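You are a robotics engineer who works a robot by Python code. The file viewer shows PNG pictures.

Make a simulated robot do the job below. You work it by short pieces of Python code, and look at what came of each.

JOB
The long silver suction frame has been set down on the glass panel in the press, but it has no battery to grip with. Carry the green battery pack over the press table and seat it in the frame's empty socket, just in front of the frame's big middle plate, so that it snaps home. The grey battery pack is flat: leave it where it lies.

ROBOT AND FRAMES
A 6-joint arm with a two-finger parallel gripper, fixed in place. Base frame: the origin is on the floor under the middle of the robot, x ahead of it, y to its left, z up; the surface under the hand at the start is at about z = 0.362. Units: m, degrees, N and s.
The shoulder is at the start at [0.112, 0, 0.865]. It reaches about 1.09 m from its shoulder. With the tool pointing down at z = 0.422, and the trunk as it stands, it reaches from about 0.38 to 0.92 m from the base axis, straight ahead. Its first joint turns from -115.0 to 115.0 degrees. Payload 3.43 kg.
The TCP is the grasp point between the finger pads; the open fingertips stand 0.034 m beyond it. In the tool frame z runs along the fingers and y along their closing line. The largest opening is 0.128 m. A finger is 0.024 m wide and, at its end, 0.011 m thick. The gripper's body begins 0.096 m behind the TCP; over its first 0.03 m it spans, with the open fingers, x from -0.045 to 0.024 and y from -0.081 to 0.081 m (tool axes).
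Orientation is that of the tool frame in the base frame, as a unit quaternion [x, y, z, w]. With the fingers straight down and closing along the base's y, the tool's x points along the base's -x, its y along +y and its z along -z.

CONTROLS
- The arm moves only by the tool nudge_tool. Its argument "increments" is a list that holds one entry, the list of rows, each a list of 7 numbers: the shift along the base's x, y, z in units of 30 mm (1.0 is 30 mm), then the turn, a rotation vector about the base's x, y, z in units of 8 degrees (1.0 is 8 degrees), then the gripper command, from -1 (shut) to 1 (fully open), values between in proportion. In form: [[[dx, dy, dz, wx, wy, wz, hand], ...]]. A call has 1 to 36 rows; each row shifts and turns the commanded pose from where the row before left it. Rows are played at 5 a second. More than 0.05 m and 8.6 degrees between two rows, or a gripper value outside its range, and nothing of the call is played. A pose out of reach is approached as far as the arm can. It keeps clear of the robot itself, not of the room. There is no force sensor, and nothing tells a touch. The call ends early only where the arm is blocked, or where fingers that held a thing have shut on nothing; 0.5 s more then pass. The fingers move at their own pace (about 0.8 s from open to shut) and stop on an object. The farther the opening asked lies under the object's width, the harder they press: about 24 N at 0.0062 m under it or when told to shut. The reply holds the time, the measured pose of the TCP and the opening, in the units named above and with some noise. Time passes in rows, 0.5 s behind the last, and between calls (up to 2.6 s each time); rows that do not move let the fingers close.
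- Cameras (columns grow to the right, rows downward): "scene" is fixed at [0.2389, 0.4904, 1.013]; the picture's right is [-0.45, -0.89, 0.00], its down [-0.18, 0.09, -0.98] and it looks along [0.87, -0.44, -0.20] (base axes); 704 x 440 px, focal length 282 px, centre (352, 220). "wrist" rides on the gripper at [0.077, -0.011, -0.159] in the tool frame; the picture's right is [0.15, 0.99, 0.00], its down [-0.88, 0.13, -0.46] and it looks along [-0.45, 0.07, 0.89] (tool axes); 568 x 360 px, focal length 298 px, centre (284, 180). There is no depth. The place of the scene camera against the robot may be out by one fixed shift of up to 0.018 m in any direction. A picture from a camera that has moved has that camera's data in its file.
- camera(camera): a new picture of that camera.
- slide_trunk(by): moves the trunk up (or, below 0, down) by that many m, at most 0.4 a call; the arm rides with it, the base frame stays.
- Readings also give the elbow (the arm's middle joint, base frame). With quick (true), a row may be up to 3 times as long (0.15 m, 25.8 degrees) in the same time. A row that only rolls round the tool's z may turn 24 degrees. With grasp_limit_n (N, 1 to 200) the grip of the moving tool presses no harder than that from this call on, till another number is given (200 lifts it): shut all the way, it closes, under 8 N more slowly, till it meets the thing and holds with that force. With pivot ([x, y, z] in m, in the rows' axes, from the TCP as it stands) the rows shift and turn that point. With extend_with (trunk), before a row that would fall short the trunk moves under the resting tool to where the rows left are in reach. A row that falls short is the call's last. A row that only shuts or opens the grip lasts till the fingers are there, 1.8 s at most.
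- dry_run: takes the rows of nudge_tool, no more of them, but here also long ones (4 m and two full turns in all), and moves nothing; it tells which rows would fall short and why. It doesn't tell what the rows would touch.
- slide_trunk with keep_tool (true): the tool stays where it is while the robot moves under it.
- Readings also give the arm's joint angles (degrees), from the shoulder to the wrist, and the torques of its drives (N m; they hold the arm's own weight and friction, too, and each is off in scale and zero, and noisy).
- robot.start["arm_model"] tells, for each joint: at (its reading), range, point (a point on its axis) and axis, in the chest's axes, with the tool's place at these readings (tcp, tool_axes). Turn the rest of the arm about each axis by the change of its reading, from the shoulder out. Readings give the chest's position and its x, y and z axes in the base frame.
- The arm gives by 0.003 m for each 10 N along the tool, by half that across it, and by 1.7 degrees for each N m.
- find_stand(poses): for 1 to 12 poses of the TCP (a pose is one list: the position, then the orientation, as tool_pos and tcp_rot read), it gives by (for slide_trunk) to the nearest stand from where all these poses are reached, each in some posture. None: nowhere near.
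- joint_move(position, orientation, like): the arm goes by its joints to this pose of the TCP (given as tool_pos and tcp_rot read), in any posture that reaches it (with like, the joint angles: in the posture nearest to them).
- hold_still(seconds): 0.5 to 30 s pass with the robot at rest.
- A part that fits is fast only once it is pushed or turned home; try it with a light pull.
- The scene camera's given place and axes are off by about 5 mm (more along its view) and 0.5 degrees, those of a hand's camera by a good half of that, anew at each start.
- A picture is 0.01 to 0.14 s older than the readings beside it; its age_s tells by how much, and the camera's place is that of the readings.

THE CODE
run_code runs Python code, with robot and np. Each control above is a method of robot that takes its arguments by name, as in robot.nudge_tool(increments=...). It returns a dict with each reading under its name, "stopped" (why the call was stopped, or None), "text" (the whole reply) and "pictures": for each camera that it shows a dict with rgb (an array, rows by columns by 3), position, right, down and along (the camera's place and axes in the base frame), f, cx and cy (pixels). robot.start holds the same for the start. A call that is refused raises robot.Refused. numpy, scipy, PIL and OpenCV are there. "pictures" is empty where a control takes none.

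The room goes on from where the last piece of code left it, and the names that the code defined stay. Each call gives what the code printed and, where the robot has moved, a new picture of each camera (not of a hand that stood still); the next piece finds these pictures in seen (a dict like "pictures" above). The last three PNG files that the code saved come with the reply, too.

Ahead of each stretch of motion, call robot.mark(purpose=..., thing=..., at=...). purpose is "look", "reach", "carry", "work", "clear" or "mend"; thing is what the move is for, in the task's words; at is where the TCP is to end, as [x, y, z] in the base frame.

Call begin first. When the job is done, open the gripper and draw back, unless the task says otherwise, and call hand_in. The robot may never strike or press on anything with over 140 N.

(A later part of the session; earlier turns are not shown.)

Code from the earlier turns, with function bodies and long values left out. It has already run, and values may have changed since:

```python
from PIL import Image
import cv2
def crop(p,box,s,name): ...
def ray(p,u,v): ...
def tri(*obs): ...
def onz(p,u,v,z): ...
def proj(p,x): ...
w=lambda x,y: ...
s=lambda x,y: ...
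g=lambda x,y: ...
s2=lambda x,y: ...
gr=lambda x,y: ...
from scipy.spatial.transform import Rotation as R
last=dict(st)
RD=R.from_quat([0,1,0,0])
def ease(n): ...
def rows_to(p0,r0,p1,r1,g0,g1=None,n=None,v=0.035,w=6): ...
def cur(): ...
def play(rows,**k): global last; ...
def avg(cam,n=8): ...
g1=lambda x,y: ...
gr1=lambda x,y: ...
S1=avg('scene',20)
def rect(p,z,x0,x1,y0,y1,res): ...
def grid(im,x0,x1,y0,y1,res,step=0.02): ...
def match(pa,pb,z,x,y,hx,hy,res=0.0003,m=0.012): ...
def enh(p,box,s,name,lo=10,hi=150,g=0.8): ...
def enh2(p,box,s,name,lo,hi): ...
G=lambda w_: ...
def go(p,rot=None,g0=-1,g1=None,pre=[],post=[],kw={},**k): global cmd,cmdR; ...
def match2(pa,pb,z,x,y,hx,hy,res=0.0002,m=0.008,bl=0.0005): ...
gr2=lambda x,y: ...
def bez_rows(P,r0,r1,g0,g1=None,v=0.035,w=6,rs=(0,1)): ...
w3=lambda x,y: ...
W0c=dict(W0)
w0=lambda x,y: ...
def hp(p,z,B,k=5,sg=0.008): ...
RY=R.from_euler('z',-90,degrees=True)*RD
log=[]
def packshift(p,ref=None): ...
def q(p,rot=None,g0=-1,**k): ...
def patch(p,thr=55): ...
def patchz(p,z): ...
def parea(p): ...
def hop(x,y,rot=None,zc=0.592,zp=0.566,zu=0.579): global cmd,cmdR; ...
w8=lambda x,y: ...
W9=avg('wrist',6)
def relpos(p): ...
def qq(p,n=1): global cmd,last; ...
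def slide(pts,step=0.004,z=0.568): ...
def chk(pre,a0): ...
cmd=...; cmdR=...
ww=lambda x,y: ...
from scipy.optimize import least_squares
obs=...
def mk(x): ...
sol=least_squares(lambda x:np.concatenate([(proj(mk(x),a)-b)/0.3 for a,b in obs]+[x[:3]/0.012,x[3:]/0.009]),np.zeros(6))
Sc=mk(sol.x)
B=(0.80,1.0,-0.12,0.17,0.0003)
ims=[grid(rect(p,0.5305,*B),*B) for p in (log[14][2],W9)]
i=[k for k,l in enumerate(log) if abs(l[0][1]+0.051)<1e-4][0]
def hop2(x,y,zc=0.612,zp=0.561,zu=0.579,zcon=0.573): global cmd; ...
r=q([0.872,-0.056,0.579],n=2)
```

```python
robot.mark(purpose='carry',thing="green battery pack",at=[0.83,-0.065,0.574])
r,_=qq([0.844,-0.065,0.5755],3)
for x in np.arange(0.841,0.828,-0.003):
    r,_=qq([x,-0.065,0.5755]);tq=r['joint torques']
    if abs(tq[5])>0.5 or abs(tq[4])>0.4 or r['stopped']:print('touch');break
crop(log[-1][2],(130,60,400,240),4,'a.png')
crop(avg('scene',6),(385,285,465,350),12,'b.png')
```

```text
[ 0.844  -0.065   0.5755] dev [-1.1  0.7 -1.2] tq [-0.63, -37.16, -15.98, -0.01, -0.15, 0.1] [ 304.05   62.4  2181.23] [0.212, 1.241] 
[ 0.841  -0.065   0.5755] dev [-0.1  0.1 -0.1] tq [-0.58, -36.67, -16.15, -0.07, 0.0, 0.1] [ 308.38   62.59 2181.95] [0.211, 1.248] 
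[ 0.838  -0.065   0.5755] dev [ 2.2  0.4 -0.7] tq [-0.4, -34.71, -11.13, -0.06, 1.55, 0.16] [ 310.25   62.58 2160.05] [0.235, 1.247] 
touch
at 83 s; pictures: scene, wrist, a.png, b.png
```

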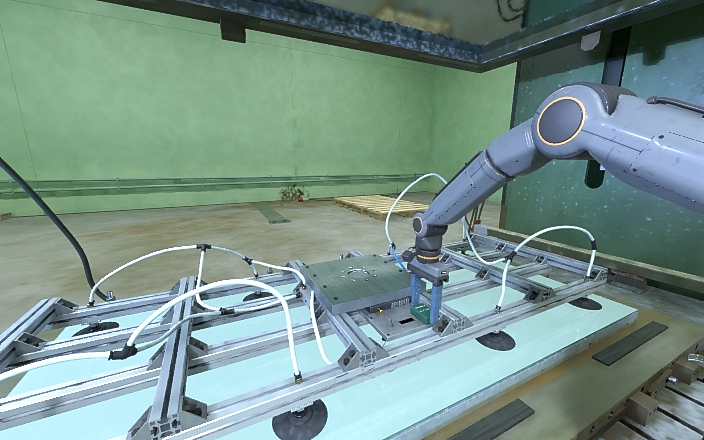

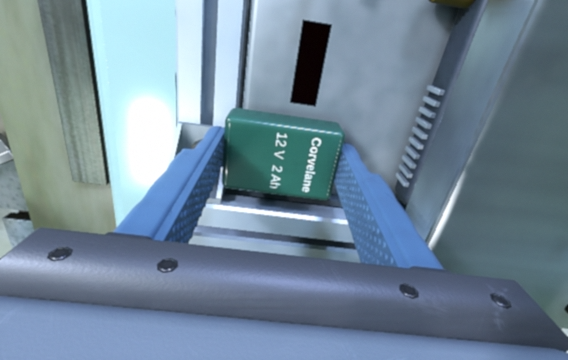

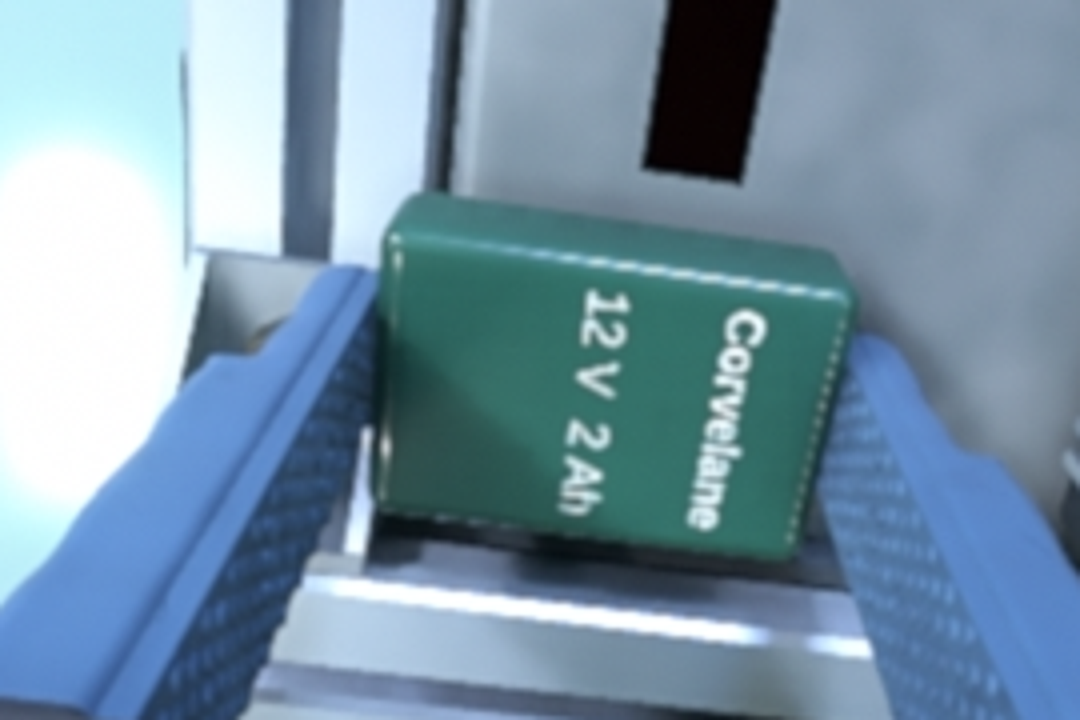

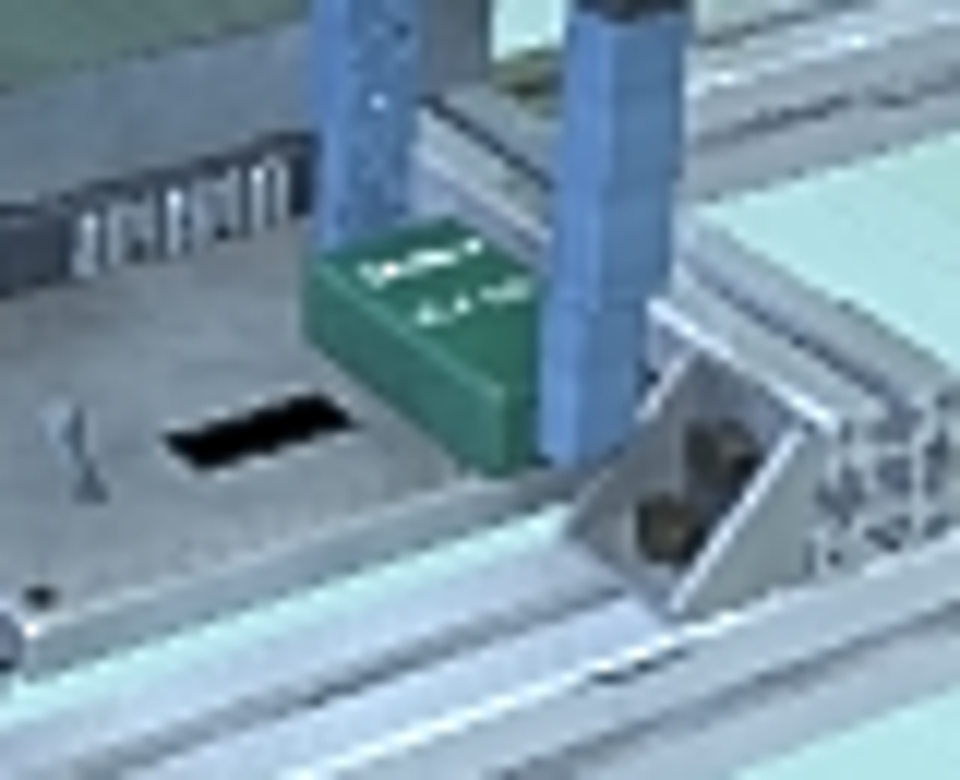

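```python
r,_=qq([0.843,-0.064,0.579])
if r['joint torques'][1]>-40.5 and abs(r['joint torques'][5])<0.6:
  for x,y in [(0.848,-0.070),(0.857,-0.072),(0.867,-0.073),(0.872,-0.058),(0.859,-0.058),(0.847,-0.058)]:
    if hop2(x,y,zc=0.607,zp=0.562):print('CAUGHT?');break
```

```text
[ 0.843 -0.064  0.579] dev [-0.3  0.1  0.4] tq [-0.38, -35.7, -16.17, 0.03, -0.21, -0.01] [ 305.42   62.76 2083.87] [0.217, 1.221] 
[ 0.848 -0.07   0.562] dev [-0.4 -0.5 10.9] rot [0.3 0.  0.2] tq [-0.26, -19.61, -0.25, -7.79, 0.0, -2.03, 0.01] 0.0748 [0.173, 1.259, 1.011, 1.009, 0.004] None
[ 0.848 -0.07   0.579] dev [ 0.2 -0.7 -1. ] rot [ 0.2 -0.2  0.2] tq [-0.34, -36.44, -0.2, -15.5, 0.02, -0.04, 0.06] 0.0748 [0.223, 1.219, 1.01, 1.006, 0.004] None
[ 0.857 -0.072  0.562] dev [ 0.9  1.1 10.6] rot [ 0.2 -0.1  0.2] tq [0.92, -21.56, -0.17, -8.94, -0.41, -2.08, 0.06] 0.0748 [0.19, 1.265, 1.011, 1.009, 0.004] None
[ 0.857 -0.072  0.579] dev [-1.4 -0.6 -2.2] rot [ 0.2 -0.1  0.2] tq [-0.36, -36.97, -0.26, -16.42, 0.04, -0.01, 0.0] 0.0748 [0.236, 1.166, 1.01, 1.002, 0.005] None
[ 0.867 -0.073  0.562] dev [ 1.4 -0.1 11.1] rot [ 0.2 -0.1  0.2] tq [-1.07, -22.55, -0.02, -6.48, 0.06, -1.74, 0.11] 0.0748 [0.206, 1.284, 1.011, 1.009, 0.004] None
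[ 0.867 -0.073  0.579] dev [ 2.1 -1.6  0.3] rot [ 0.2 -0.1  0.2] tq [-0.51, -37.32, -0.28, -16.67, -0.09, -0.06, 0.12] 0.0748 [0.243, 1.268, 1.01, 1.007, 0.004] None
[ 0.872 -0.058  0.562] dev [ 0.4 -1.  10.4] rot [ 0.2 -0.1  0.2] tq [-0.35, -23.76, -0.24, -9.67, -0.02, -2.11, 0.05] 0.0748 [0.191, 1.305, 1.011, 1.008, 0.004] None
[ 0.872 -0.058  0.579] dev [ 0.1 -0.5  0.6] rot [ 0.2 -0.1  0.2] tq [-0.54, -37.29, -0.19, -16.79, 0.03, -0.04, 0.04] 0.0748 [0.233, 1.287, 1.011, 1.007, 0.004] None
[ 0.859 -0.058  0.562] dev [-0.3  0.  10.9] rot [ 0.2 -0.1  0.2] tq [-1.34, -22.12, -0.32, -9.88, 0.25, -2.64, 0.11] 0.0748 [0.178, 1.359, 1.011, 1.01, 0.004] None
[ 0.859 -0.058  0.579] dev [-0.3  1.   0.6] rot [ 0.2 -0.1  0.2] tq [-0.32, -37.38, -0.2, -15.91, 0.06, -0.02, 0.07] 0.0748 [0.233, 1.322, 1.011, 1.007, 0.004] None
[ 0.847 -0.058  0.562] dev [0.7 0.  9.8] rot [ 0.2 -0.1  0.2] tq [-0.78, -20.88, -0.23, -7.88, 0.17, -1.46, 0.01] 0.0748 [0.218, 1.421, 1.012, 1.01, 0.005] None
[ 0.847 -0.058  0.579] dev [-0.4 -1.  -0.3] rot [ 0.2 -0.1  0.2] tq [-0.27, -36.53, -0.31, -16.18, 0.03, -0.01, 0.01] 0.0748 [0.251, 1.393, 1.012, 1.008, 0.005] None
at 101 s; pictures: scene, wrist
```

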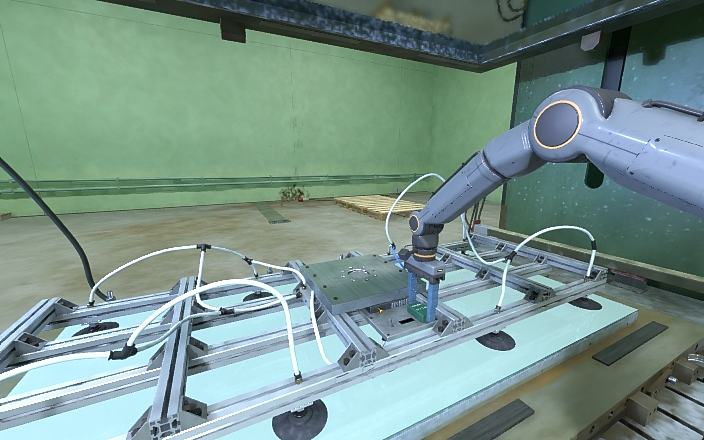

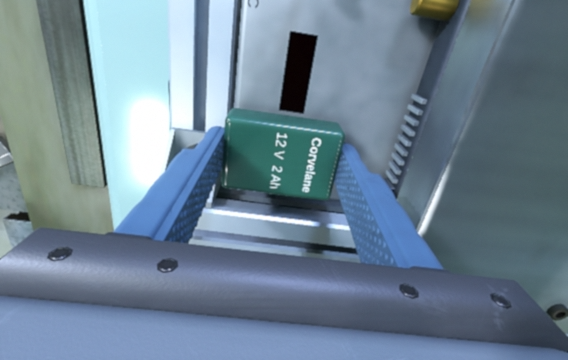

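```python
robot.mark(purpose='carry',thing="green battery pack",at=[0.855,-0.04,0.572])
pre=bez_rows([cmd,[0.855,-0.04,0.585],[0.855,-0.04,0.572]],RY,RY,-1,v=0.012)
play(pre+[[0,0,0,0,0,0,G(0.09)]]);cmd=np.array([0.855,-0.04,0.572])
tgt=np.array([0.853,-0.04,0.572])
robot.mark(purpose='reach',thing="green battery pack",at=list(map(float,tgt)))
a=np.array([0.855,-0.04,0.602]);b=np.array([0.853,-0.04,0.602])
rows=rows_to(cmd,RY,a,RY,G(0.09),n=3)+rows_to(a,RY,b,RD,G(0.09),G(0.07),w=8.4)+rows_to(b,RD,tgt,RD,G(0.07),n=4)
play(rows);cmd=tgt;cmdR=RD
Wa=avg('wrist',6)
B=(0.79,0.96,-0.11,0.09,0.0002)
Image.fromarray(grid(rect(Wa,0.555,*B),*B)).save('a.png')
```

```text
time: 102.0
tool_pos: [0.8541, -0.0407, 0.5746]
tcp_rot: [0.706, 0.708, 0.002, -0.001]
gripper_width: 0.0897
joint angles: [3.1, 59.4, 0.0, 67.4, 0.2, 53.2, 86.5]
joint torques: [-0.23, -36.4, -0.41, -14.38, 0.05, -0.18, 0.01]
elbow: [0.4955, -0.0179, 1.0422]
joints allow a turn about the tool's z of: [80.0, -260.0]
trunk travel left (down, up): [-0.38, 0.41]
chest position: [0.1119, 0.0004, 0.8651]
chest axes: [[1.0, 0.0, -0.0001], [0.0, 1.0, 0.0], [0.0001, 0.0, 1.0]]
time: 106.8
tool_pos: [0.8531, -0.0401, 0.5717]
tcp_rot: [-0.001, 1.0, 0.001, -0.002]
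gripper_width: 0.0708
joint angles: [3.2, 59.5, 0.0, 67.5, 0.1, 53.3, -3.4]
joint torques: [-0.7, -36.35, -0.17, -14.32, -0.05, -0.16, 0.12]
elbow: [0.4955, -0.0179, 1.0422]
joints allow a turn about the tool's z of: [170.0, -170.0]
trunk travel left (down, up): [-0.38, 0.41]
chest position: [0.1119, 0.0004, 0.8651]
chest axes: [[1.0, 0.0, -0.0001], [0.0, 1.0, 0.0], [0.0001, 0.0, 1.0]]
at 107 s; pictures: scene, wrist, a.png
```

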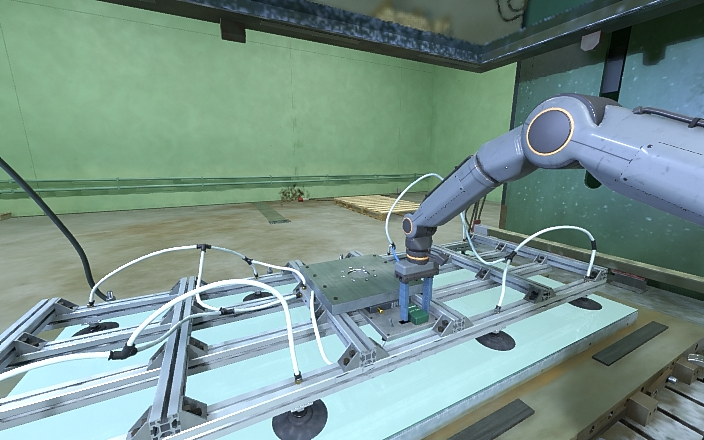

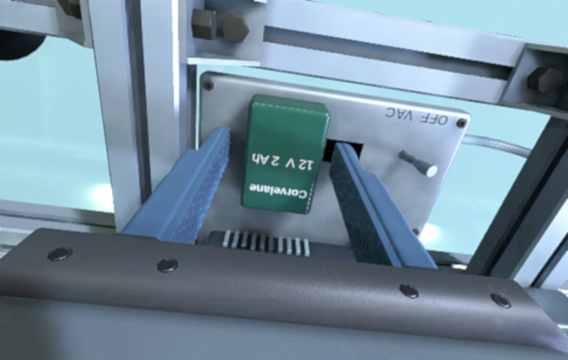

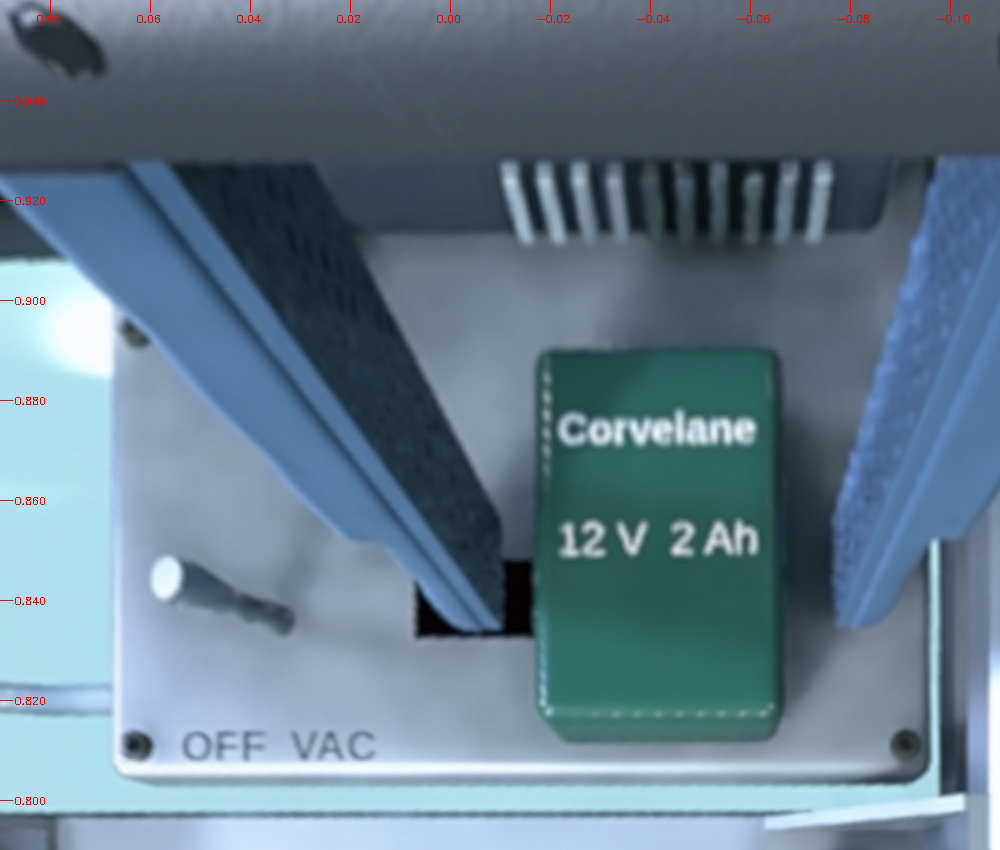

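```python
play([[0,0,0,0,0,0,-1]])
Wref=avg('wrist',6)
def packshift(p,ref=None):
    ref=Wref
    x0,y0,x1,y1=PBOX
    a=cv2.cvtColor(ref['rgb'],cv2.COLOR_RGB2GRAY).astype(np.float32)
    b=cv2.cvtColor(np.asarray(p['rgb']),cv2.COLOR_RGB2GRAY).astype(np.float32)
    a=(a-cv2.GaussianBlur(a,(0,0),3))[y0:y1,x0:x1];b=b-cv2.GaussianBlur(b,(0,0),3)
    c=cv2.matchTemplate(b,a,cv2.TM_CCOEFF_NORMED);i,j=np.unravel_index(c.argmax(),c.shape)
    M=np.array([[1,0,j],[0,1,i]],np.float32)
    try: cc,M=cv2.findTransformECC(a,b,M,cv2.MOTION_TRANSLATION,(3,60,1e-5),None,1)
    except Exception: return None
    return [round(float(M[0,2]-x0),2),round(float(M[1,2]-y0),2)]
PBOX=(250,150,312,204)
for x,y in [(0.878,-0.062),(0.885,-0.062)]:
    if hop2(x,y,zc=0.607,zp=0.561,zcon=0.571,zu=0.577):print('CAUGHT?');break
```

```text
time: 108.2
tool_pos: [0.8532, -0.0399, 0.5716]
tcp_rot: [-0.001, 1.0, 0.001, -0.001]
gripper_width: 0.0498
joint angles: [3.1, 59.4, 0.0, 67.6, 0.0, 53.1, -3.2]
joint torques: [-0.46, -35.92, -0.31, -14.38, -0.09, -0.24, 0.08]
elbow: [0.4955, -0.0179, 1.0422]
joints allow a turn about the tool's z of: [170.0, -170.0]
trunk travel left (down, up): [-0.38, 0.41]
chest position: [0.1119, 0.0004, 0.8651]
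chest axes: [[1.0, 0.0, -0.0001], [0.0, 1.0, 0.0], [0.0001, 0.0, 1.0]]
[ 0.878 -0.062  0.561] dev [ 1.3  1.3 11.1] rot [0.1 0.2 0.1] tq [0.65, -22.34, -0.15, -8.4, -0.35, -1.76, -0.01] 0.0498 [0.0, 0.01] None
[ 0.878 -0.062  0.577] dev [ 0.3 -0.4 -1. ] rot [0.1 0.2 0.1] tq [-0.55, -38.32, -0.12, -17.06, -0.04, 0.01, 0.05] 0.0498 [0.0, -0.0] None
[ 0.885 -0.062  0.561] dev [-0.4 -1.  10.3] rot [0.1 0.2 0.1] tq [-2.16, -22.19, -0.18, -8.24, 0.4, -2.25, 0.13] 0.0498 [0.01, 0.06] None
[ 0.885 -0.062  0.577] dev [-0.5 -0.6  0.2] rot [0.1 0.1 0.1] tq [-0.38, -37.9, -0.14, -17.15, -0.01, 0.0, 0.06] 0.0498 [0.01, 0.08] None
at 115 s; pictures: scene, wrist
```

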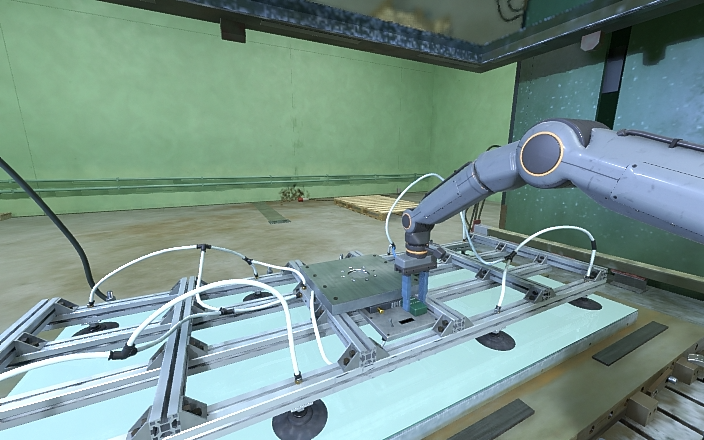

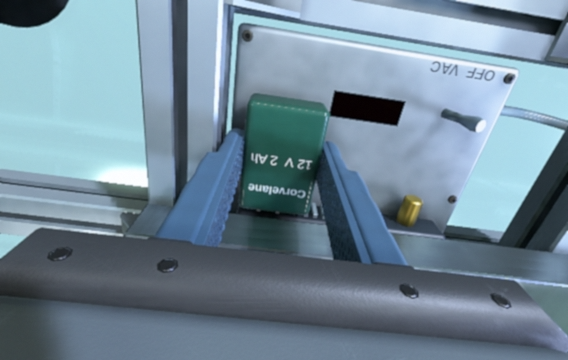

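```python
robot.mark(purpose='work',thing="green battery pack",at=[0.89,-0.062,0.571])
r,_=qq([0.885,-0.062,0.570],2)
for x in (0.888,0.891,0.894,0.897):
    r,_=qq([x,-0.062,0.570])
    if r['joint torques'][5]<-3 or r['stopped']:break
```

```text
[ 0.885 -0.062  0.57 ] dev [-0.8 -0.6  2.5] tq [-0.53, -36.28, -14.38, -0.11, -0.71, 0.08] [ 368.3  111.  1782.6] [0.01, 0.09] 
[ 0.888 -0.062  0.57 ] dev [-1.1 -1.5  0.6] tq [-0.24, -36.29, -14.89, -0.29, -0.42, 0.05] [ 371.17  106.92 1805.59] [0.0, 0.07] 
[ 0.891 -0.062  0.57 ] dev [-0.1 -0.2  1.3] tq [-0.68, -36.09, -14.57, 0.13, -0.57, 0.01] [ 371.46  103.08 1830.35] [-0.01, 0.08] 
[ 0.894 -0.062  0.57 ] dev [-3.2 -0.1  2.3] tq [-0.04, -36.88, -18.57, -0.21, -2.24, -0.04] [ 371.84  100.83 1859.27] [0.01, 0.06] 
[ 0.897 -0.062  0.57 ] dev [-6.  -0.1  2.3] tq [-0.77, -37.63, -22.74, 0.02, -4.32, -0.09] [ 371.67  100.67 1852.59] [0.03, 0.03]
at 117 s; pictures: scene, wrist
```

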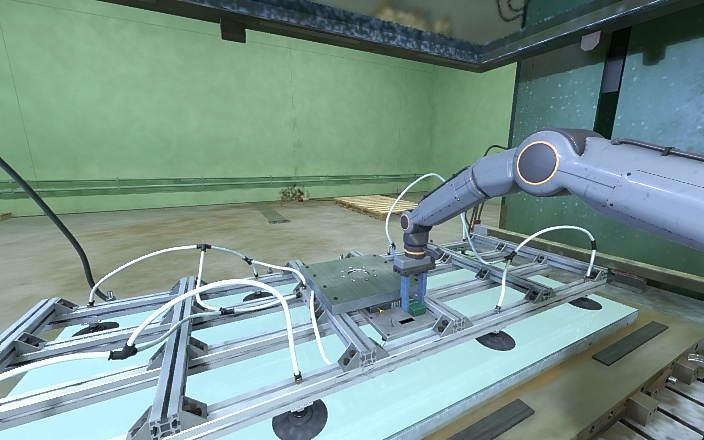

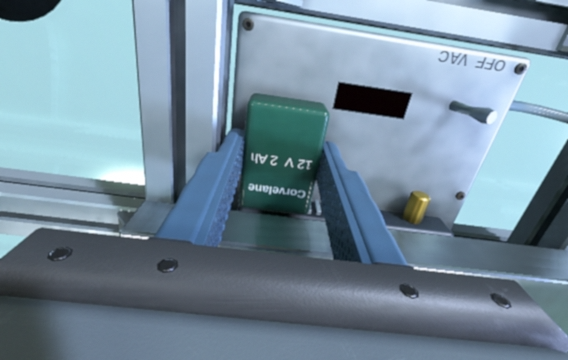

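```python
robot.mark(purpose='work',thing="green battery pack",at=[0.891,0.002,0.571])
for y in np.arange(-0.057,0.0035,0.005):
    r,_=qq([0.897,y,0.567]);d=np.array(r['tool_pos'])-cmd;tq=r['joint torques']
    if r['stopped'] or abs(d[1])>0.0055 or abs(tq[4])>2.5 or tq[5]>-2:print('HALT');break
```

```text
[ 0.897 -0.057  0.567] dev [-5.9 -4.9  5.2] tq [-5.52, -32.83, -19.86, 1.44, -4.59, 0.05] [ 371.61  100.6  1851.37] [-0.02, -0.05] 
[ 0.897 -0.052  0.567] dev [-3.7 -5.4  4.6] tq [-8.31, -33.59, -18.87, 2.35, -4.75, -0.08] [ 363.55   99.34 1874.71] [-0.05, -0.11] 
[ 0.897 -0.047  0.567] dev [-3.8 -4.2  4.3] tq [-5.85, -34.45, -20.73, 1.83, -3.84, -0.02] [ 355.55   97.93 1843.12] [-0.04, -0.12] 
[ 0.897 -0.042  0.567] dev [-6.  -5.4  4.8] tq [-6.92, -35.33, -20.89, 2.14, -4.57, -0.09] [ 350.42   97.02 1838.02] [-0.05, -0.13] 
[ 0.897 -0.037  0.567] dev [-5.2 -4.4  5.5] tq [-7.15, -33.88, -19.07, 2.14, -4.84, -0.06] [ 341.78   95.53 1832.55] [-0.04, -0.11] 
[ 0.897 -0.032  0.567] dev [-5.4 -3.6  4.9] tq [-6.03, -34.99, -20.16, 1.7, -4.08, -0.01] [ 333.68   94.08 1795.34] [-0.03, -0.14] 
[ 0.897 -0.027  0.567] dev [-5.2 -3.3  4.4] tq [-4.78, -34.97, -21.48, 1.52, -4.26, -0.18] [ 325.7    92.65 1771.02] [-0.01, -0.13] 
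[ 0.897 -0.022  0.567] dev [-4.9 -5.8  5.6] tq [-6.06, -33.17, -20.87, 1.58, -4.94, -0.01] [ 320.58   91.71 1750.38] [-0.02, -0.16] 
HALT
at 121 s; pictures: scene, wrist
```

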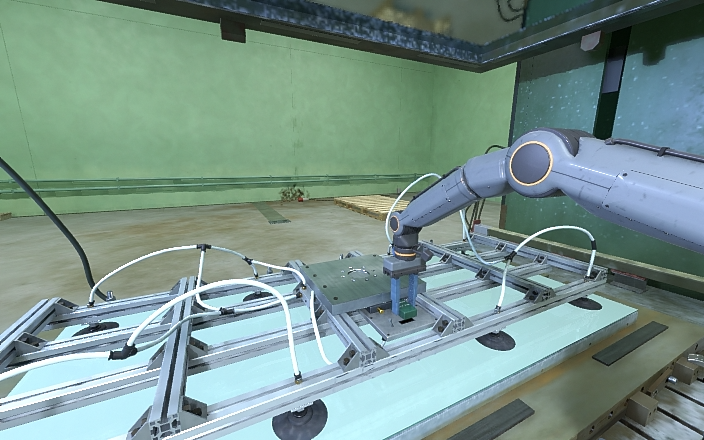

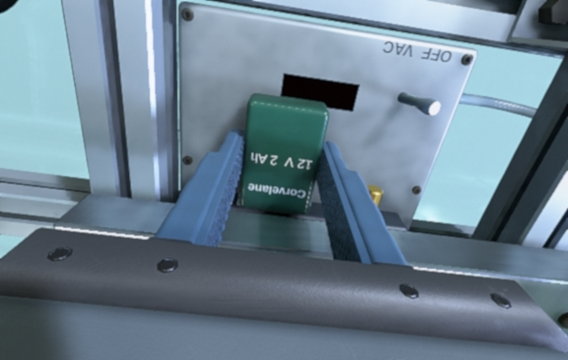

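```python
for y in np.arange(-0.017,0.0085,0.005):
    r,_=qq([0.897,y,0.567]);d=np.array(r['tool_pos'])-cmd;tq=r['joint torques']
    if r['stopped'] or abs(d[1])>0.007 or abs(tq[4])>2.7 or tq[5]>-2:print('HALT');break
```

```text
[ 0.897 -0.017  0.567] dev [-4.8 -4.8  4.5] tq [-5.73, -35.41, -21.74, 1.58, -4.63, 0.04] [ 311.41   90.11 1738.3 ] [-0.0, -0.17] 
[ 0.897 -0.012  0.567] dev [-5.7 -4.5  4.6] tq [-5.98, -35.22, -21.97, 1.68, -4.73, -0.04] [ 303.46   88.67 1712.41] [-0.03, -0.19] 
[ 0.897 -0.007  0.567] dev [-4.4 -5.   5. ] tq [-5.62, -35.17, -20.22, 1.7, -5.04, -0.09] [ 295.45   87.24 1687.37] [-0.01, -0.23] 
[ 0.897 -0.002  0.567] dev [-4.5 -3.6  5.2] tq [-4.38, -35.28, -19.15, 1.12, -4.67, 0.06] [ 285.46   85.81 1708.52] [0.0, -0.21] 
[0.897 0.003 0.567] dev [-5.  -5.4  4.3] tq [-4.68, -33.67, -17.99, 1.13, -4.59, 0.06] [ 278.54   84.98 1752.32] [-0.01, -0.22] 
[0.897 0.008 0.567] dev [-4.8 -3.3  4.7] tq [-6.02, -33.14, -19.76, 1.58, -3.75, 0.01] [ 270.8    84.07 1802.78] [-0.01, -0.21]
at 125 s; pictures: scene, wrist
```

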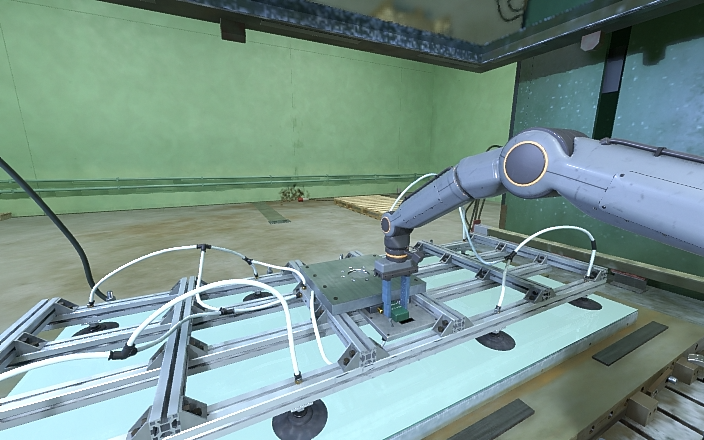

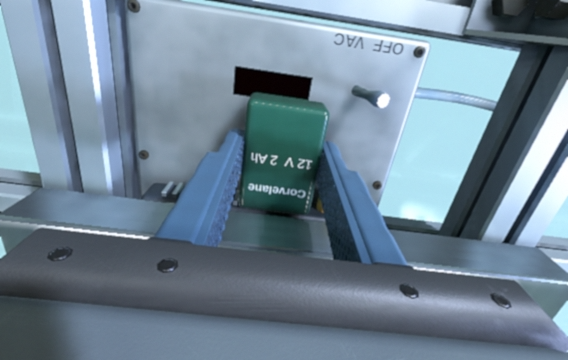

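```python
def slide2(pts,z,step=0.005):
    for x,y in pts:
        p0=cmd.copy();p0[2]=z;p1=np.array([x,y,z]);n=max(1,int(round(np.linalg.norm(p1-p0)/step)))
        for i in range(n):
            r,_=qq(p0+(p1-p0)*(i+1)/n);tq=r['joint torques']
            lag=np.linalg.norm(np.array(r['tool_pos'][:2])-cmd[:2])
            if r['stopped'] or lag>0.0062 or abs(tq[4])>2.0 or not -3.6<tq[5]<2.2 or tq[1]<-35:
                print('HALT');return True
    return False
robot.mark(purpose='work',thing="green battery pack",at=[0.853,-0.008,0.571])
slide2([(0.885,-0.008),(0.851,-0.008)],0.563)
```

```text
[0.894 0.004 0.563] dev [-1.8  0.7  8.7] tq [-1.29, -28.21, -12.71, 0.43, -3.5, -0.18] [ 270.69   84.02 1798.61] [0.02, -0.2] 
[0.891 0.    0.563] dev [ 1.2 -0.   8.5] tq [1.46, -27.55, -8.1, -0.78, -0.58, -0.13] [ 273.53   84.38 1761.8 ] [0.07, -0.06] 
[ 0.888 -0.004  0.563] dev [2.  0.1 8.1] tq [0.56, -26.78, -6.0, -0.53, 0.78, -0.06] [ 281.87   87.21 1494.13] [0.06, -0.04] 
[ 0.885 -0.008  0.563] dev [0.6 0.9 7.5] tq [1.87, -26.2, -5.61, -0.67, 0.5, -0.06] [ 288.3    90.22 1060.35] [0.07, 0.0] 
[ 0.8801 -0.008   0.563 ] dev [ 2.1 -0.9  8.5] tq [-0.48, -26.54, -4.67, -0.04, 0.34, 0.01] [   273.08    182.93 191491.4 ] [0.02, 0.1] 
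[ 0.8753 -0.008   0.563 ] dev [ 2.4 -0.6  8.1] tq [-0.3, -25.11, -4.67, -0.11, 0.85, 0.12] [   272.88    182.07 189446.55] [0.0, 0.1] 
[ 0.8704 -0.008   0.563 ] dev [ 2.9 -0.6  7.4] tq [-0.39, -25.93, -5.53, 0.02, 0.44, 0.06] [   272.41    182.12 189144.84] [0.01, 0.19] 
[ 0.8656 -0.008   0.563 ] dev [ 1.7 -1.8  8.3] tq [-0.3, -24.61, -6.15, -0.15, 1.43, 0.07] [   274.8     179.36 184301.7 ] [0.01, 0.26] 
[ 0.8607 -0.008   0.563 ] dev [ 2.9 -1.6  8.3] tq [-0.24, -25.59, -5.07, -0.24, 0.67, 0.13] [   273.32    181.87 190132.4 ] [0.01, 0.34] 
[ 0.8559 -0.008   0.563 ] dev [ 1.8 -0.6  7.1] tq [-0.51, -24.8, -4.86, 0.0, 0.3, 0.06] [   284.87    179.76 191795.13] [-0.01, 0.37] 
[ 0.851 -0.008  0.563] dev [ 2.8 -1.7  7.1] tq [-0.16, -24.22, -5.69, -0.17, 1.33, 0.12] [   281.84    182.2  194912.54] [-0.02, 0.41]
at 131 s; pictures: scene, wrist
```

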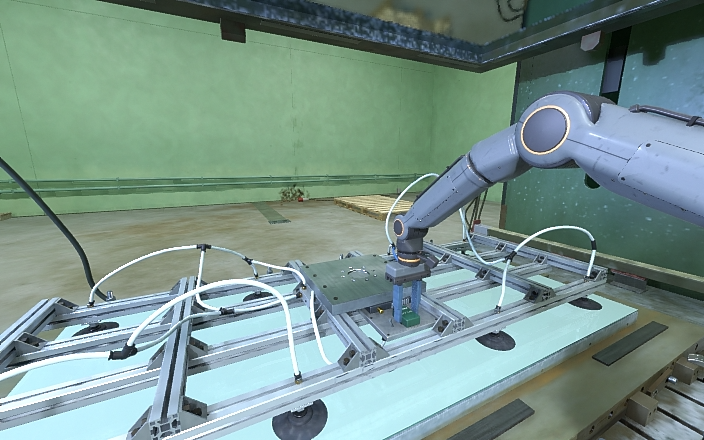

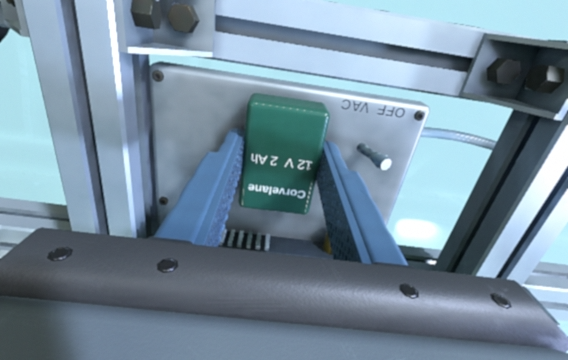

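```python
r,_=qq([0.852,-0.008,0.575],2)
assert r['joint torques'][1]>-40
tgt=np.array([0.85,-0.059,0.5705])
robot.mark(purpose='carry',thing="green battery pack",at=list(map(float,tgt)))
pre=bez_rows([cmd,[0.85,-0.03,0.61],[0.85,-0.059,0.63],tgt],RD,RD,-1,v=0.018)
play(pre+[[0,0,0,0,0,0,G(0.058)]]);cmd=tgt
robot.mark(purpose='work',thing="green battery pack",at=[0.85,-0.059,0.589])
go([0.85,-0.059,0.598],g0=G(0.058),n=3,post=[[0,0,0,0,0,0,-1]])
for z in (0.582,0.572,0.565):
    r=q([0.85,-0.059,z],n=2)
    if r['stopped'] or r['joint torques'][1]>-5:break
```

```text
[ 0.852 -0.008  0.575] dev [-0.8  0.2  1.4] tq [-0.43, -37.72, -15.97, -0.09, -0.17, 0.09] [   280.68    181.91 196639.05] [-0.0, 0.39] 
time: 133.8
tool_pos: [0.8509, -0.0594, 0.5708]
tcp_rot: [-0.001, 1.0, 0.001, -0.001]
gripper_width: 0.0578
joint angles: [4.5, 59.3, 0.0, 68.1, 0.0, 52.8, -4.7]
joint torques: [-0.5, -35.28, -0.1, -15.23, -0.04, 0.0, 0.07]
elbow: [0.4928, -0.0286, 1.042]
joints allow a turn about the tool's z of: [170.0, -160.0]
trunk travel left (down, up): [-0.38, 0.41]
chest position: [0.1131, 0.0, 0.8642]
chest axes: [[1.0, 0.0, -0.0001], [0.0, 1.0, 0.0], [0.0001, 0.0, 1.0]]
time: 135.7
tool_pos: [0.8484, -0.0594, 0.5978]
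tcp_rot: [-0.002, 1.0, 0.001, -0.002]
gripper_width: 0.0003
joint angles: [4.6, 56.9, 0.0, 68.6, 0.0, 54.8, -4.7]
joint torques: [-0.33, -35.59, -0.24, -15.12, -0.01, -0.1, 0.06]
elbow: [0.4848, -0.0289, 1.0579]
joints allow a turn about the tool's z of: [170.0, -160.0]
trunk travel left (down, up): [-0.38, 0.41]
chest position: [0.1131, 0.0, 0.8643]
chest axes: [[1.0, 0.0, -0.0001], [0.0, 1.0, 0.0], [0.0001, 0.0, 1.0]]
[ 0.85  -0.059  0.582] dev [-0.5 -0.7  9.1] rot [0.1 0.1 0.2] tq [-0.75, -24.02, -0.18, -9.09, -0.09, -1.61, 0.16] 0.0003 [66.6, -27.22] None
[ 0.85  -0.059  0.572] dev [-0.4 -0.7 19.1] rot [0.1 0.1 0.2] tq [-0.44, -9.48, -0.07, -3.11, 0.0, -3.43, 0.06] 0.0003 [66.59, -27.34] None
[ 0.85  -0.059  0.565] dev [-0.2 -0.7 26. ] rot [0.1 0.1 0.2] tq [-0.45, 0.27, -0.03, 2.02, -0.01, -4.66, 0.06] 0.0003 [-143.32, 14.15] None
at 138 s; pictures: scene, wrist
```

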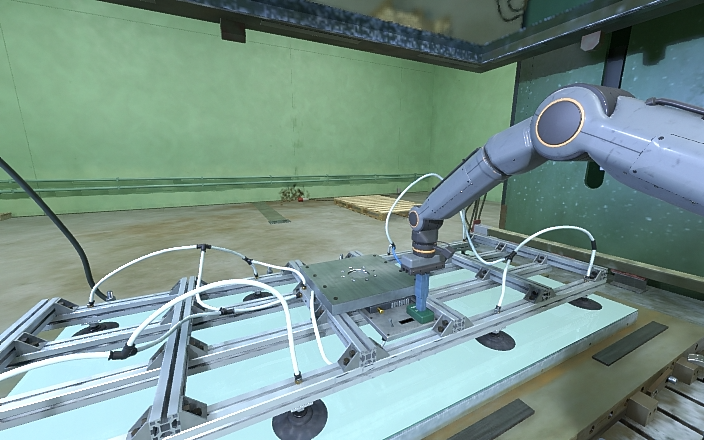

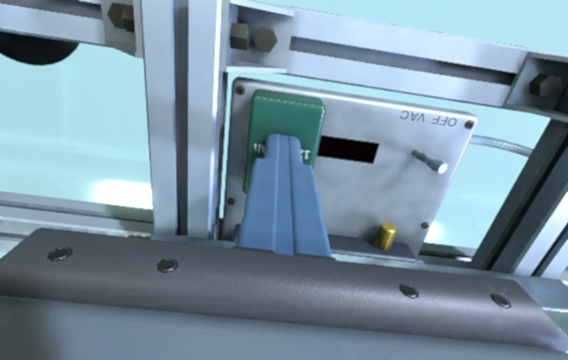

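```python
Wref=avg('wrist',6);PBOX=(252,88,326,130)
def packedge(p):
    im=np.asarray(p['rgb']).astype(float);gm=np.clip((im[:,:,1]-(im[:,:,0]+im[:,:,2])/2-8)/14,0,1)[60:215,225:345]
    col=gm[:,45:85].mean(1);top=60+(1-col[:65]).sum()
    row=gm[52:68].mean(0);return np.round([225+(row*np.arange(120)).sum()/row.sum(),top],2)
def drag(pts,z,step=0.005):
    global cmd,last
    e0=packedge(avg('wrist',2))
    for x,y in pts:
        p0=cmd.copy();p0[2]=z;p1=np.array([x,y,z]);n=max(1,int(round(np.linalg.norm(p1-p0)/step)))
        for i in range(n):
            p=p0+(p1-p0)*(i+1)/n
            last=r=robot.nudge_tool(increments=[[[*map(float,(p-cmd)/0.03),0,0,0,-1]]]);cmd=p
            W=avg('wrist',2);log.append((p,r,W));e=packedge(W);tq=r['joint torques'];d=(np.array(r['tool_pos'])-p)*1000
            print(p.round(4),d.round(1),[tq[i] for i in (0,1,3,4,5,6)],e,r['stopped'] or '')
            if r['stopped'] or np.linalg.norm(e-e0)>2 or np.linalg.norm(d[:2])>9.5:print('HALT');return True
            e0=e
robot.mark(purpose='work',thing="green battery pack",at=[0.85,-0.069,0.591])
drag([(0.887,-0.060),(0.885,-0.072),(0.843,-0.068)],0.569)
```

```text
[ 0.8553 -0.0591  0.569 ] [-1.2  0.9 23.2] [-0.82, -8.22, -1.63, 0.02, -4.27, 0.09] [284.37  89.74] 
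[ 0.8606 -0.0593  0.569 ] [-0.6 -0.2 21.5] [-1.15, -7.23, -1.17, 0.17, -4.32, 0.12] [284.55  89.23] 
[ 0.8659 -0.0594  0.569 ] [-0.7  0.7 22. ] [-0.92, -9.44, -1.63, 0.18, -3.82, 0.09] [284.81  92.77] 
HALT
at 139 s; pictures: scene, wrist
```

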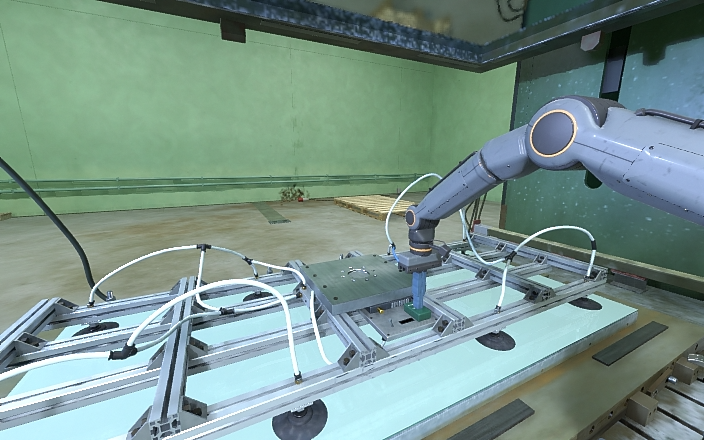

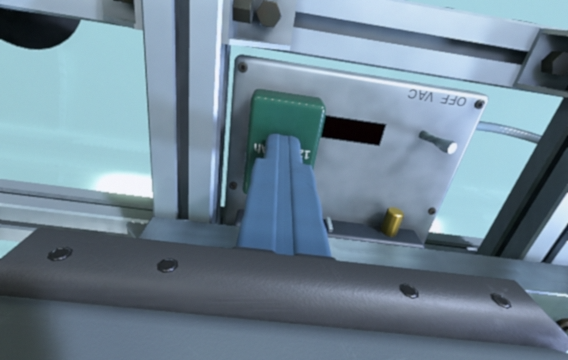

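```python
def packedge(p):
    im=np.asarray(p['rgb']).astype(float);gm=(np.clip((im[:,:,1]-(im[:,:,0]+im[:,:,2])/2-8)/14,0,1)*(im[:,:,0]<90))[80:215,225:345]
    col=gm[:,45:85].mean(1);top=80+(1-col[:45]).sum()
    row=gm[32:48].mean(0);return np.round([225+(row*np.arange(120)).sum()/row.sum(),top],2)
drag([(0.886,-0.060),(0.884,-0.072),(0.843,-0.068)],0.569)
```

```text
[ 0.8709 -0.0596  0.569 ] [-0.9 -1.4 22. ] [-0.66, -8.09, -1.03, 0.12, -4.24, 0.05] [285.98  95.13] 
[ 0.8759 -0.0597  0.569 ] [-2.6 -0.9 22.1] [-0.71, -8.58, -2.55, 0.13, -5.28, 0.02] [285.98  95.12] 
[ 0.881  -0.0599  0.569 ] [-0.8 -0.  21.3] [-0.89, -8.63, -1.12, 0.09, -4.78, 0.1] [285.25  95.21] 
[ 0.886 -0.06   0.569] [-2.5 -0.6 22.4] [-0.73, -7.99, -3.51, 0.25, -5.19, -0.02] [285.32  95.46] 
[ 0.885 -0.066  0.569] [-0.8  4.3 22.6] [4.08, -8.41, -1.2, -1.44, -4.51, 0.1] [285.17  95.42] 
[ 0.884 -0.072  0.569] [ 2.5  4.5 22.1] [6.2, -7.11, 2.24, -2.61, -1.84, 0.1] [285.34  95.57] 
[ 0.8789 -0.0715  0.569 ] [ 7.1  3.7 22.2] [6.44, -5.14, 11.46, -2.5, 2.3, 0.01] [285.76  95.2 ] 
[ 0.8738 -0.071   0.569 ] [ 7.4  0.5 22.4] [3.15, -5.33, 12.94, -1.53, 3.18, -0.03] [285.41  95.08] 
[ 0.8686 -0.0705  0.569 ] [ 6.6 -1.3 22.9] [1.24, -4.17, 13.29, -0.8, 3.03, 0.03] [285.43  95.04] 
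[ 0.8635 -0.07    0.569 ] [ 8.2 -0.4 23.2] [0.03, -4.0, 14.43, -0.32, 4.09, 0.07] [285.73  95.27] 
[ 0.8584 -0.0695  0.569 ] [ 8.4 -0.1 20.7] [-0.5, -3.37, 15.63, -0.11, 4.15, 0.14] [285.53  95.08] 
[ 0.8532 -0.069   0.569 ] [ 7.4 -1.3 21.5] [-0.46, -3.9, 14.42, -0.08, 3.79, 0.11] [285.69  95.  ] 
[ 0.8481 -0.0685  0.569 ] [ 8.9 -0.9 21.9] [-0.79, -3.28, 14.78, 0.05, 3.58, 0.12] [285.48  94.82] 
[ 0.843 -0.068  0.569] [ 9.7 -0.5 22.2] [0.26, -2.98, 17.12, -0.13, 4.42, 0.03] [285.57  94.87] 
HALT
at 147 s; pictures: scene, wrist
```

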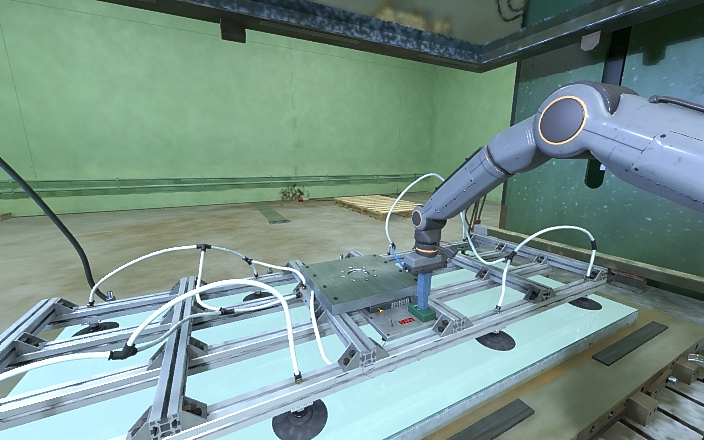

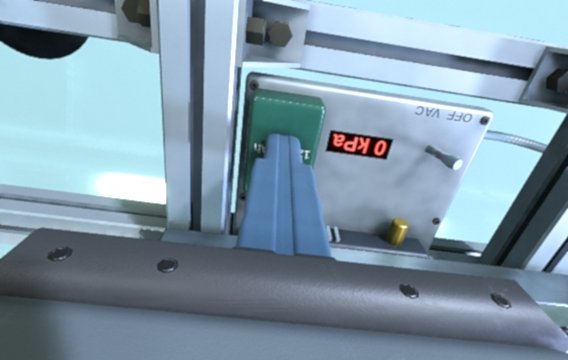

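```python
def red(p):
    im=np.asarray(p['rgb']).astype(int);return int(((im[:,:,0]>150)&(im[:,:,0]-im[:,:,1]>70)).sum())
print([(i,l[0].round(4).tolist(),red(l[2])) for i,l in enumerate(log) if red(l[2])>5],len(log))
Wb=avg('wrist',8);print(red(Wb))
ims=[np.asarray(l[2]['rgb'])[40:250,200:500] for l in log[-4:]]
Image.fromarray(np.vstack([np.hstack(ims[:2]),np.hstack(ims[2:])])).resize((1500,1050),Image.BICUBIC).save('a.png')
for l in log[-5:]:print(l[1]['tool_pos'],l[1]['tcp_rot'],l[1]['time'])
B=(0.79,0.96,-0.11,0.09,0.0002)
Image.fromarray(grid(rect(Wb,0.5305,*B),*B)).save('b.png')
```

```text
[(130, [0.843, -0.068, 0.569], 432)] 131
441
[0.8717, -0.0704, 0.5922] [-0.001, 1.0, -0.001, 0.01] 145.0
[0.8668, -0.0696, 0.5897] [-0.001, 1.0, -0.001, 0.01] 145.4
[0.8606, -0.0703, 0.5905] [-0.001, 1.0, -0.001, 0.01] 146.1
[0.857, -0.0694, 0.5909] [-0.001, 1.0, -0.001, 0.01] 146.7
[0.8527, -0.0685, 0.5912] [-0.001, 1.0, -0.001, 0.011] 147.4
at 147 s; pictures: a.png, b.png
```

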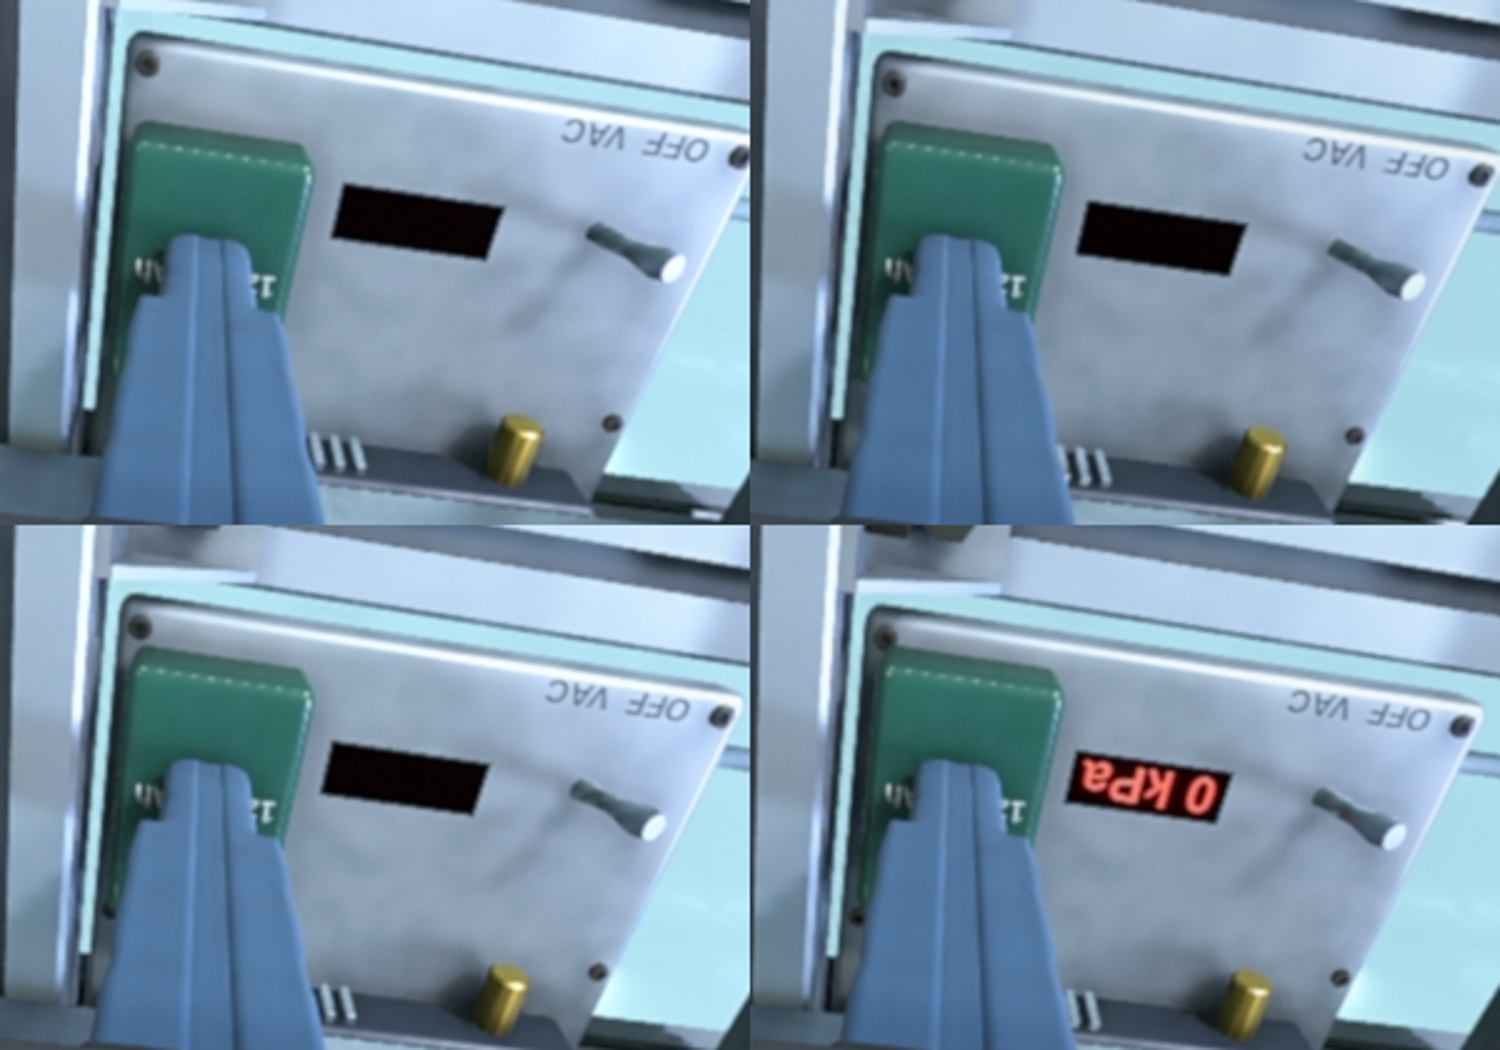

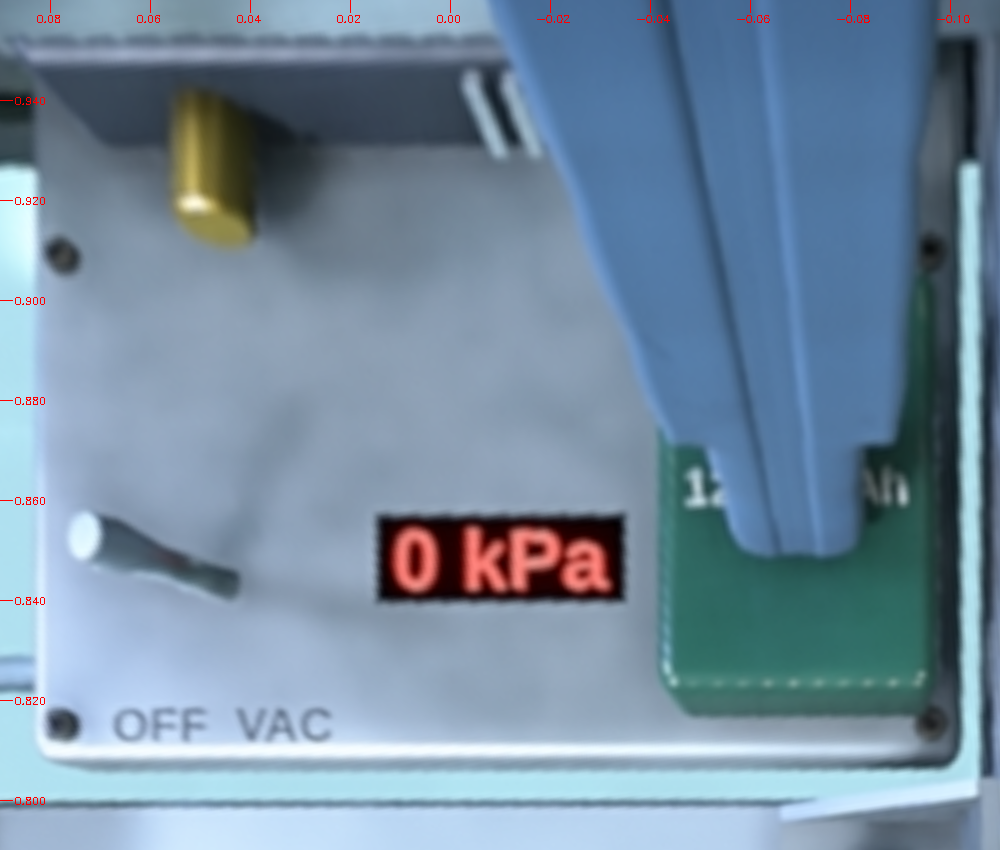

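```python
robot.mark(purpose='clear',thing="green battery pack",at=[0.8525,-0.0685,0.602])
P=[cmd,[0.8475,-0.0685,0.569],[0.849,-0.0685,0.576],[0.8505,-0.0685,0.583],[0.852,-0.0685,0.590],[0.8525,-0.0685,0.597],[0.8525,-0.0685,0.602]]
play([[*map(float,d/0.03),0,0,0,-1] for d in np.diff(np.array(P,float),axis=0)]);cmd=np.array(P[-1])
Wc=avg('wrist',8);print(red(Wc))
Image.fromarray(grid(rect(Wc,0.556,*B),*B)).save('b.png')
```

```text
time: 149.0
tool_pos: [0.8529, -0.0674, 0.6037]
tcp_rot: [-0.002, 1.0, 0.0, -0.002]
gripper_width: 0.0003
joint angles: [5.3, 57.2, 0.0, 67.3, 0.0, 55.8, -5.4]
joint torques: [-0.43, -35.36, -0.22, -15.54, 0.03, 0.0, 0.03]
elbow: [0.4865, -0.0328, 1.0573]
joints allow a turn about the tool's z of: [170.0, -160.0]
trunk travel left (down, up): [-0.38, 0.41]
chest position: [0.1123, -0.0005, 0.8644]
chest axes: [[1.0, -0.0001, -0.0001], [0.0001, 1.0, 0.0], [0.0001, 0.0, 1.0]]
401
at 149 s; pictures: scene, wrist, b.png
```

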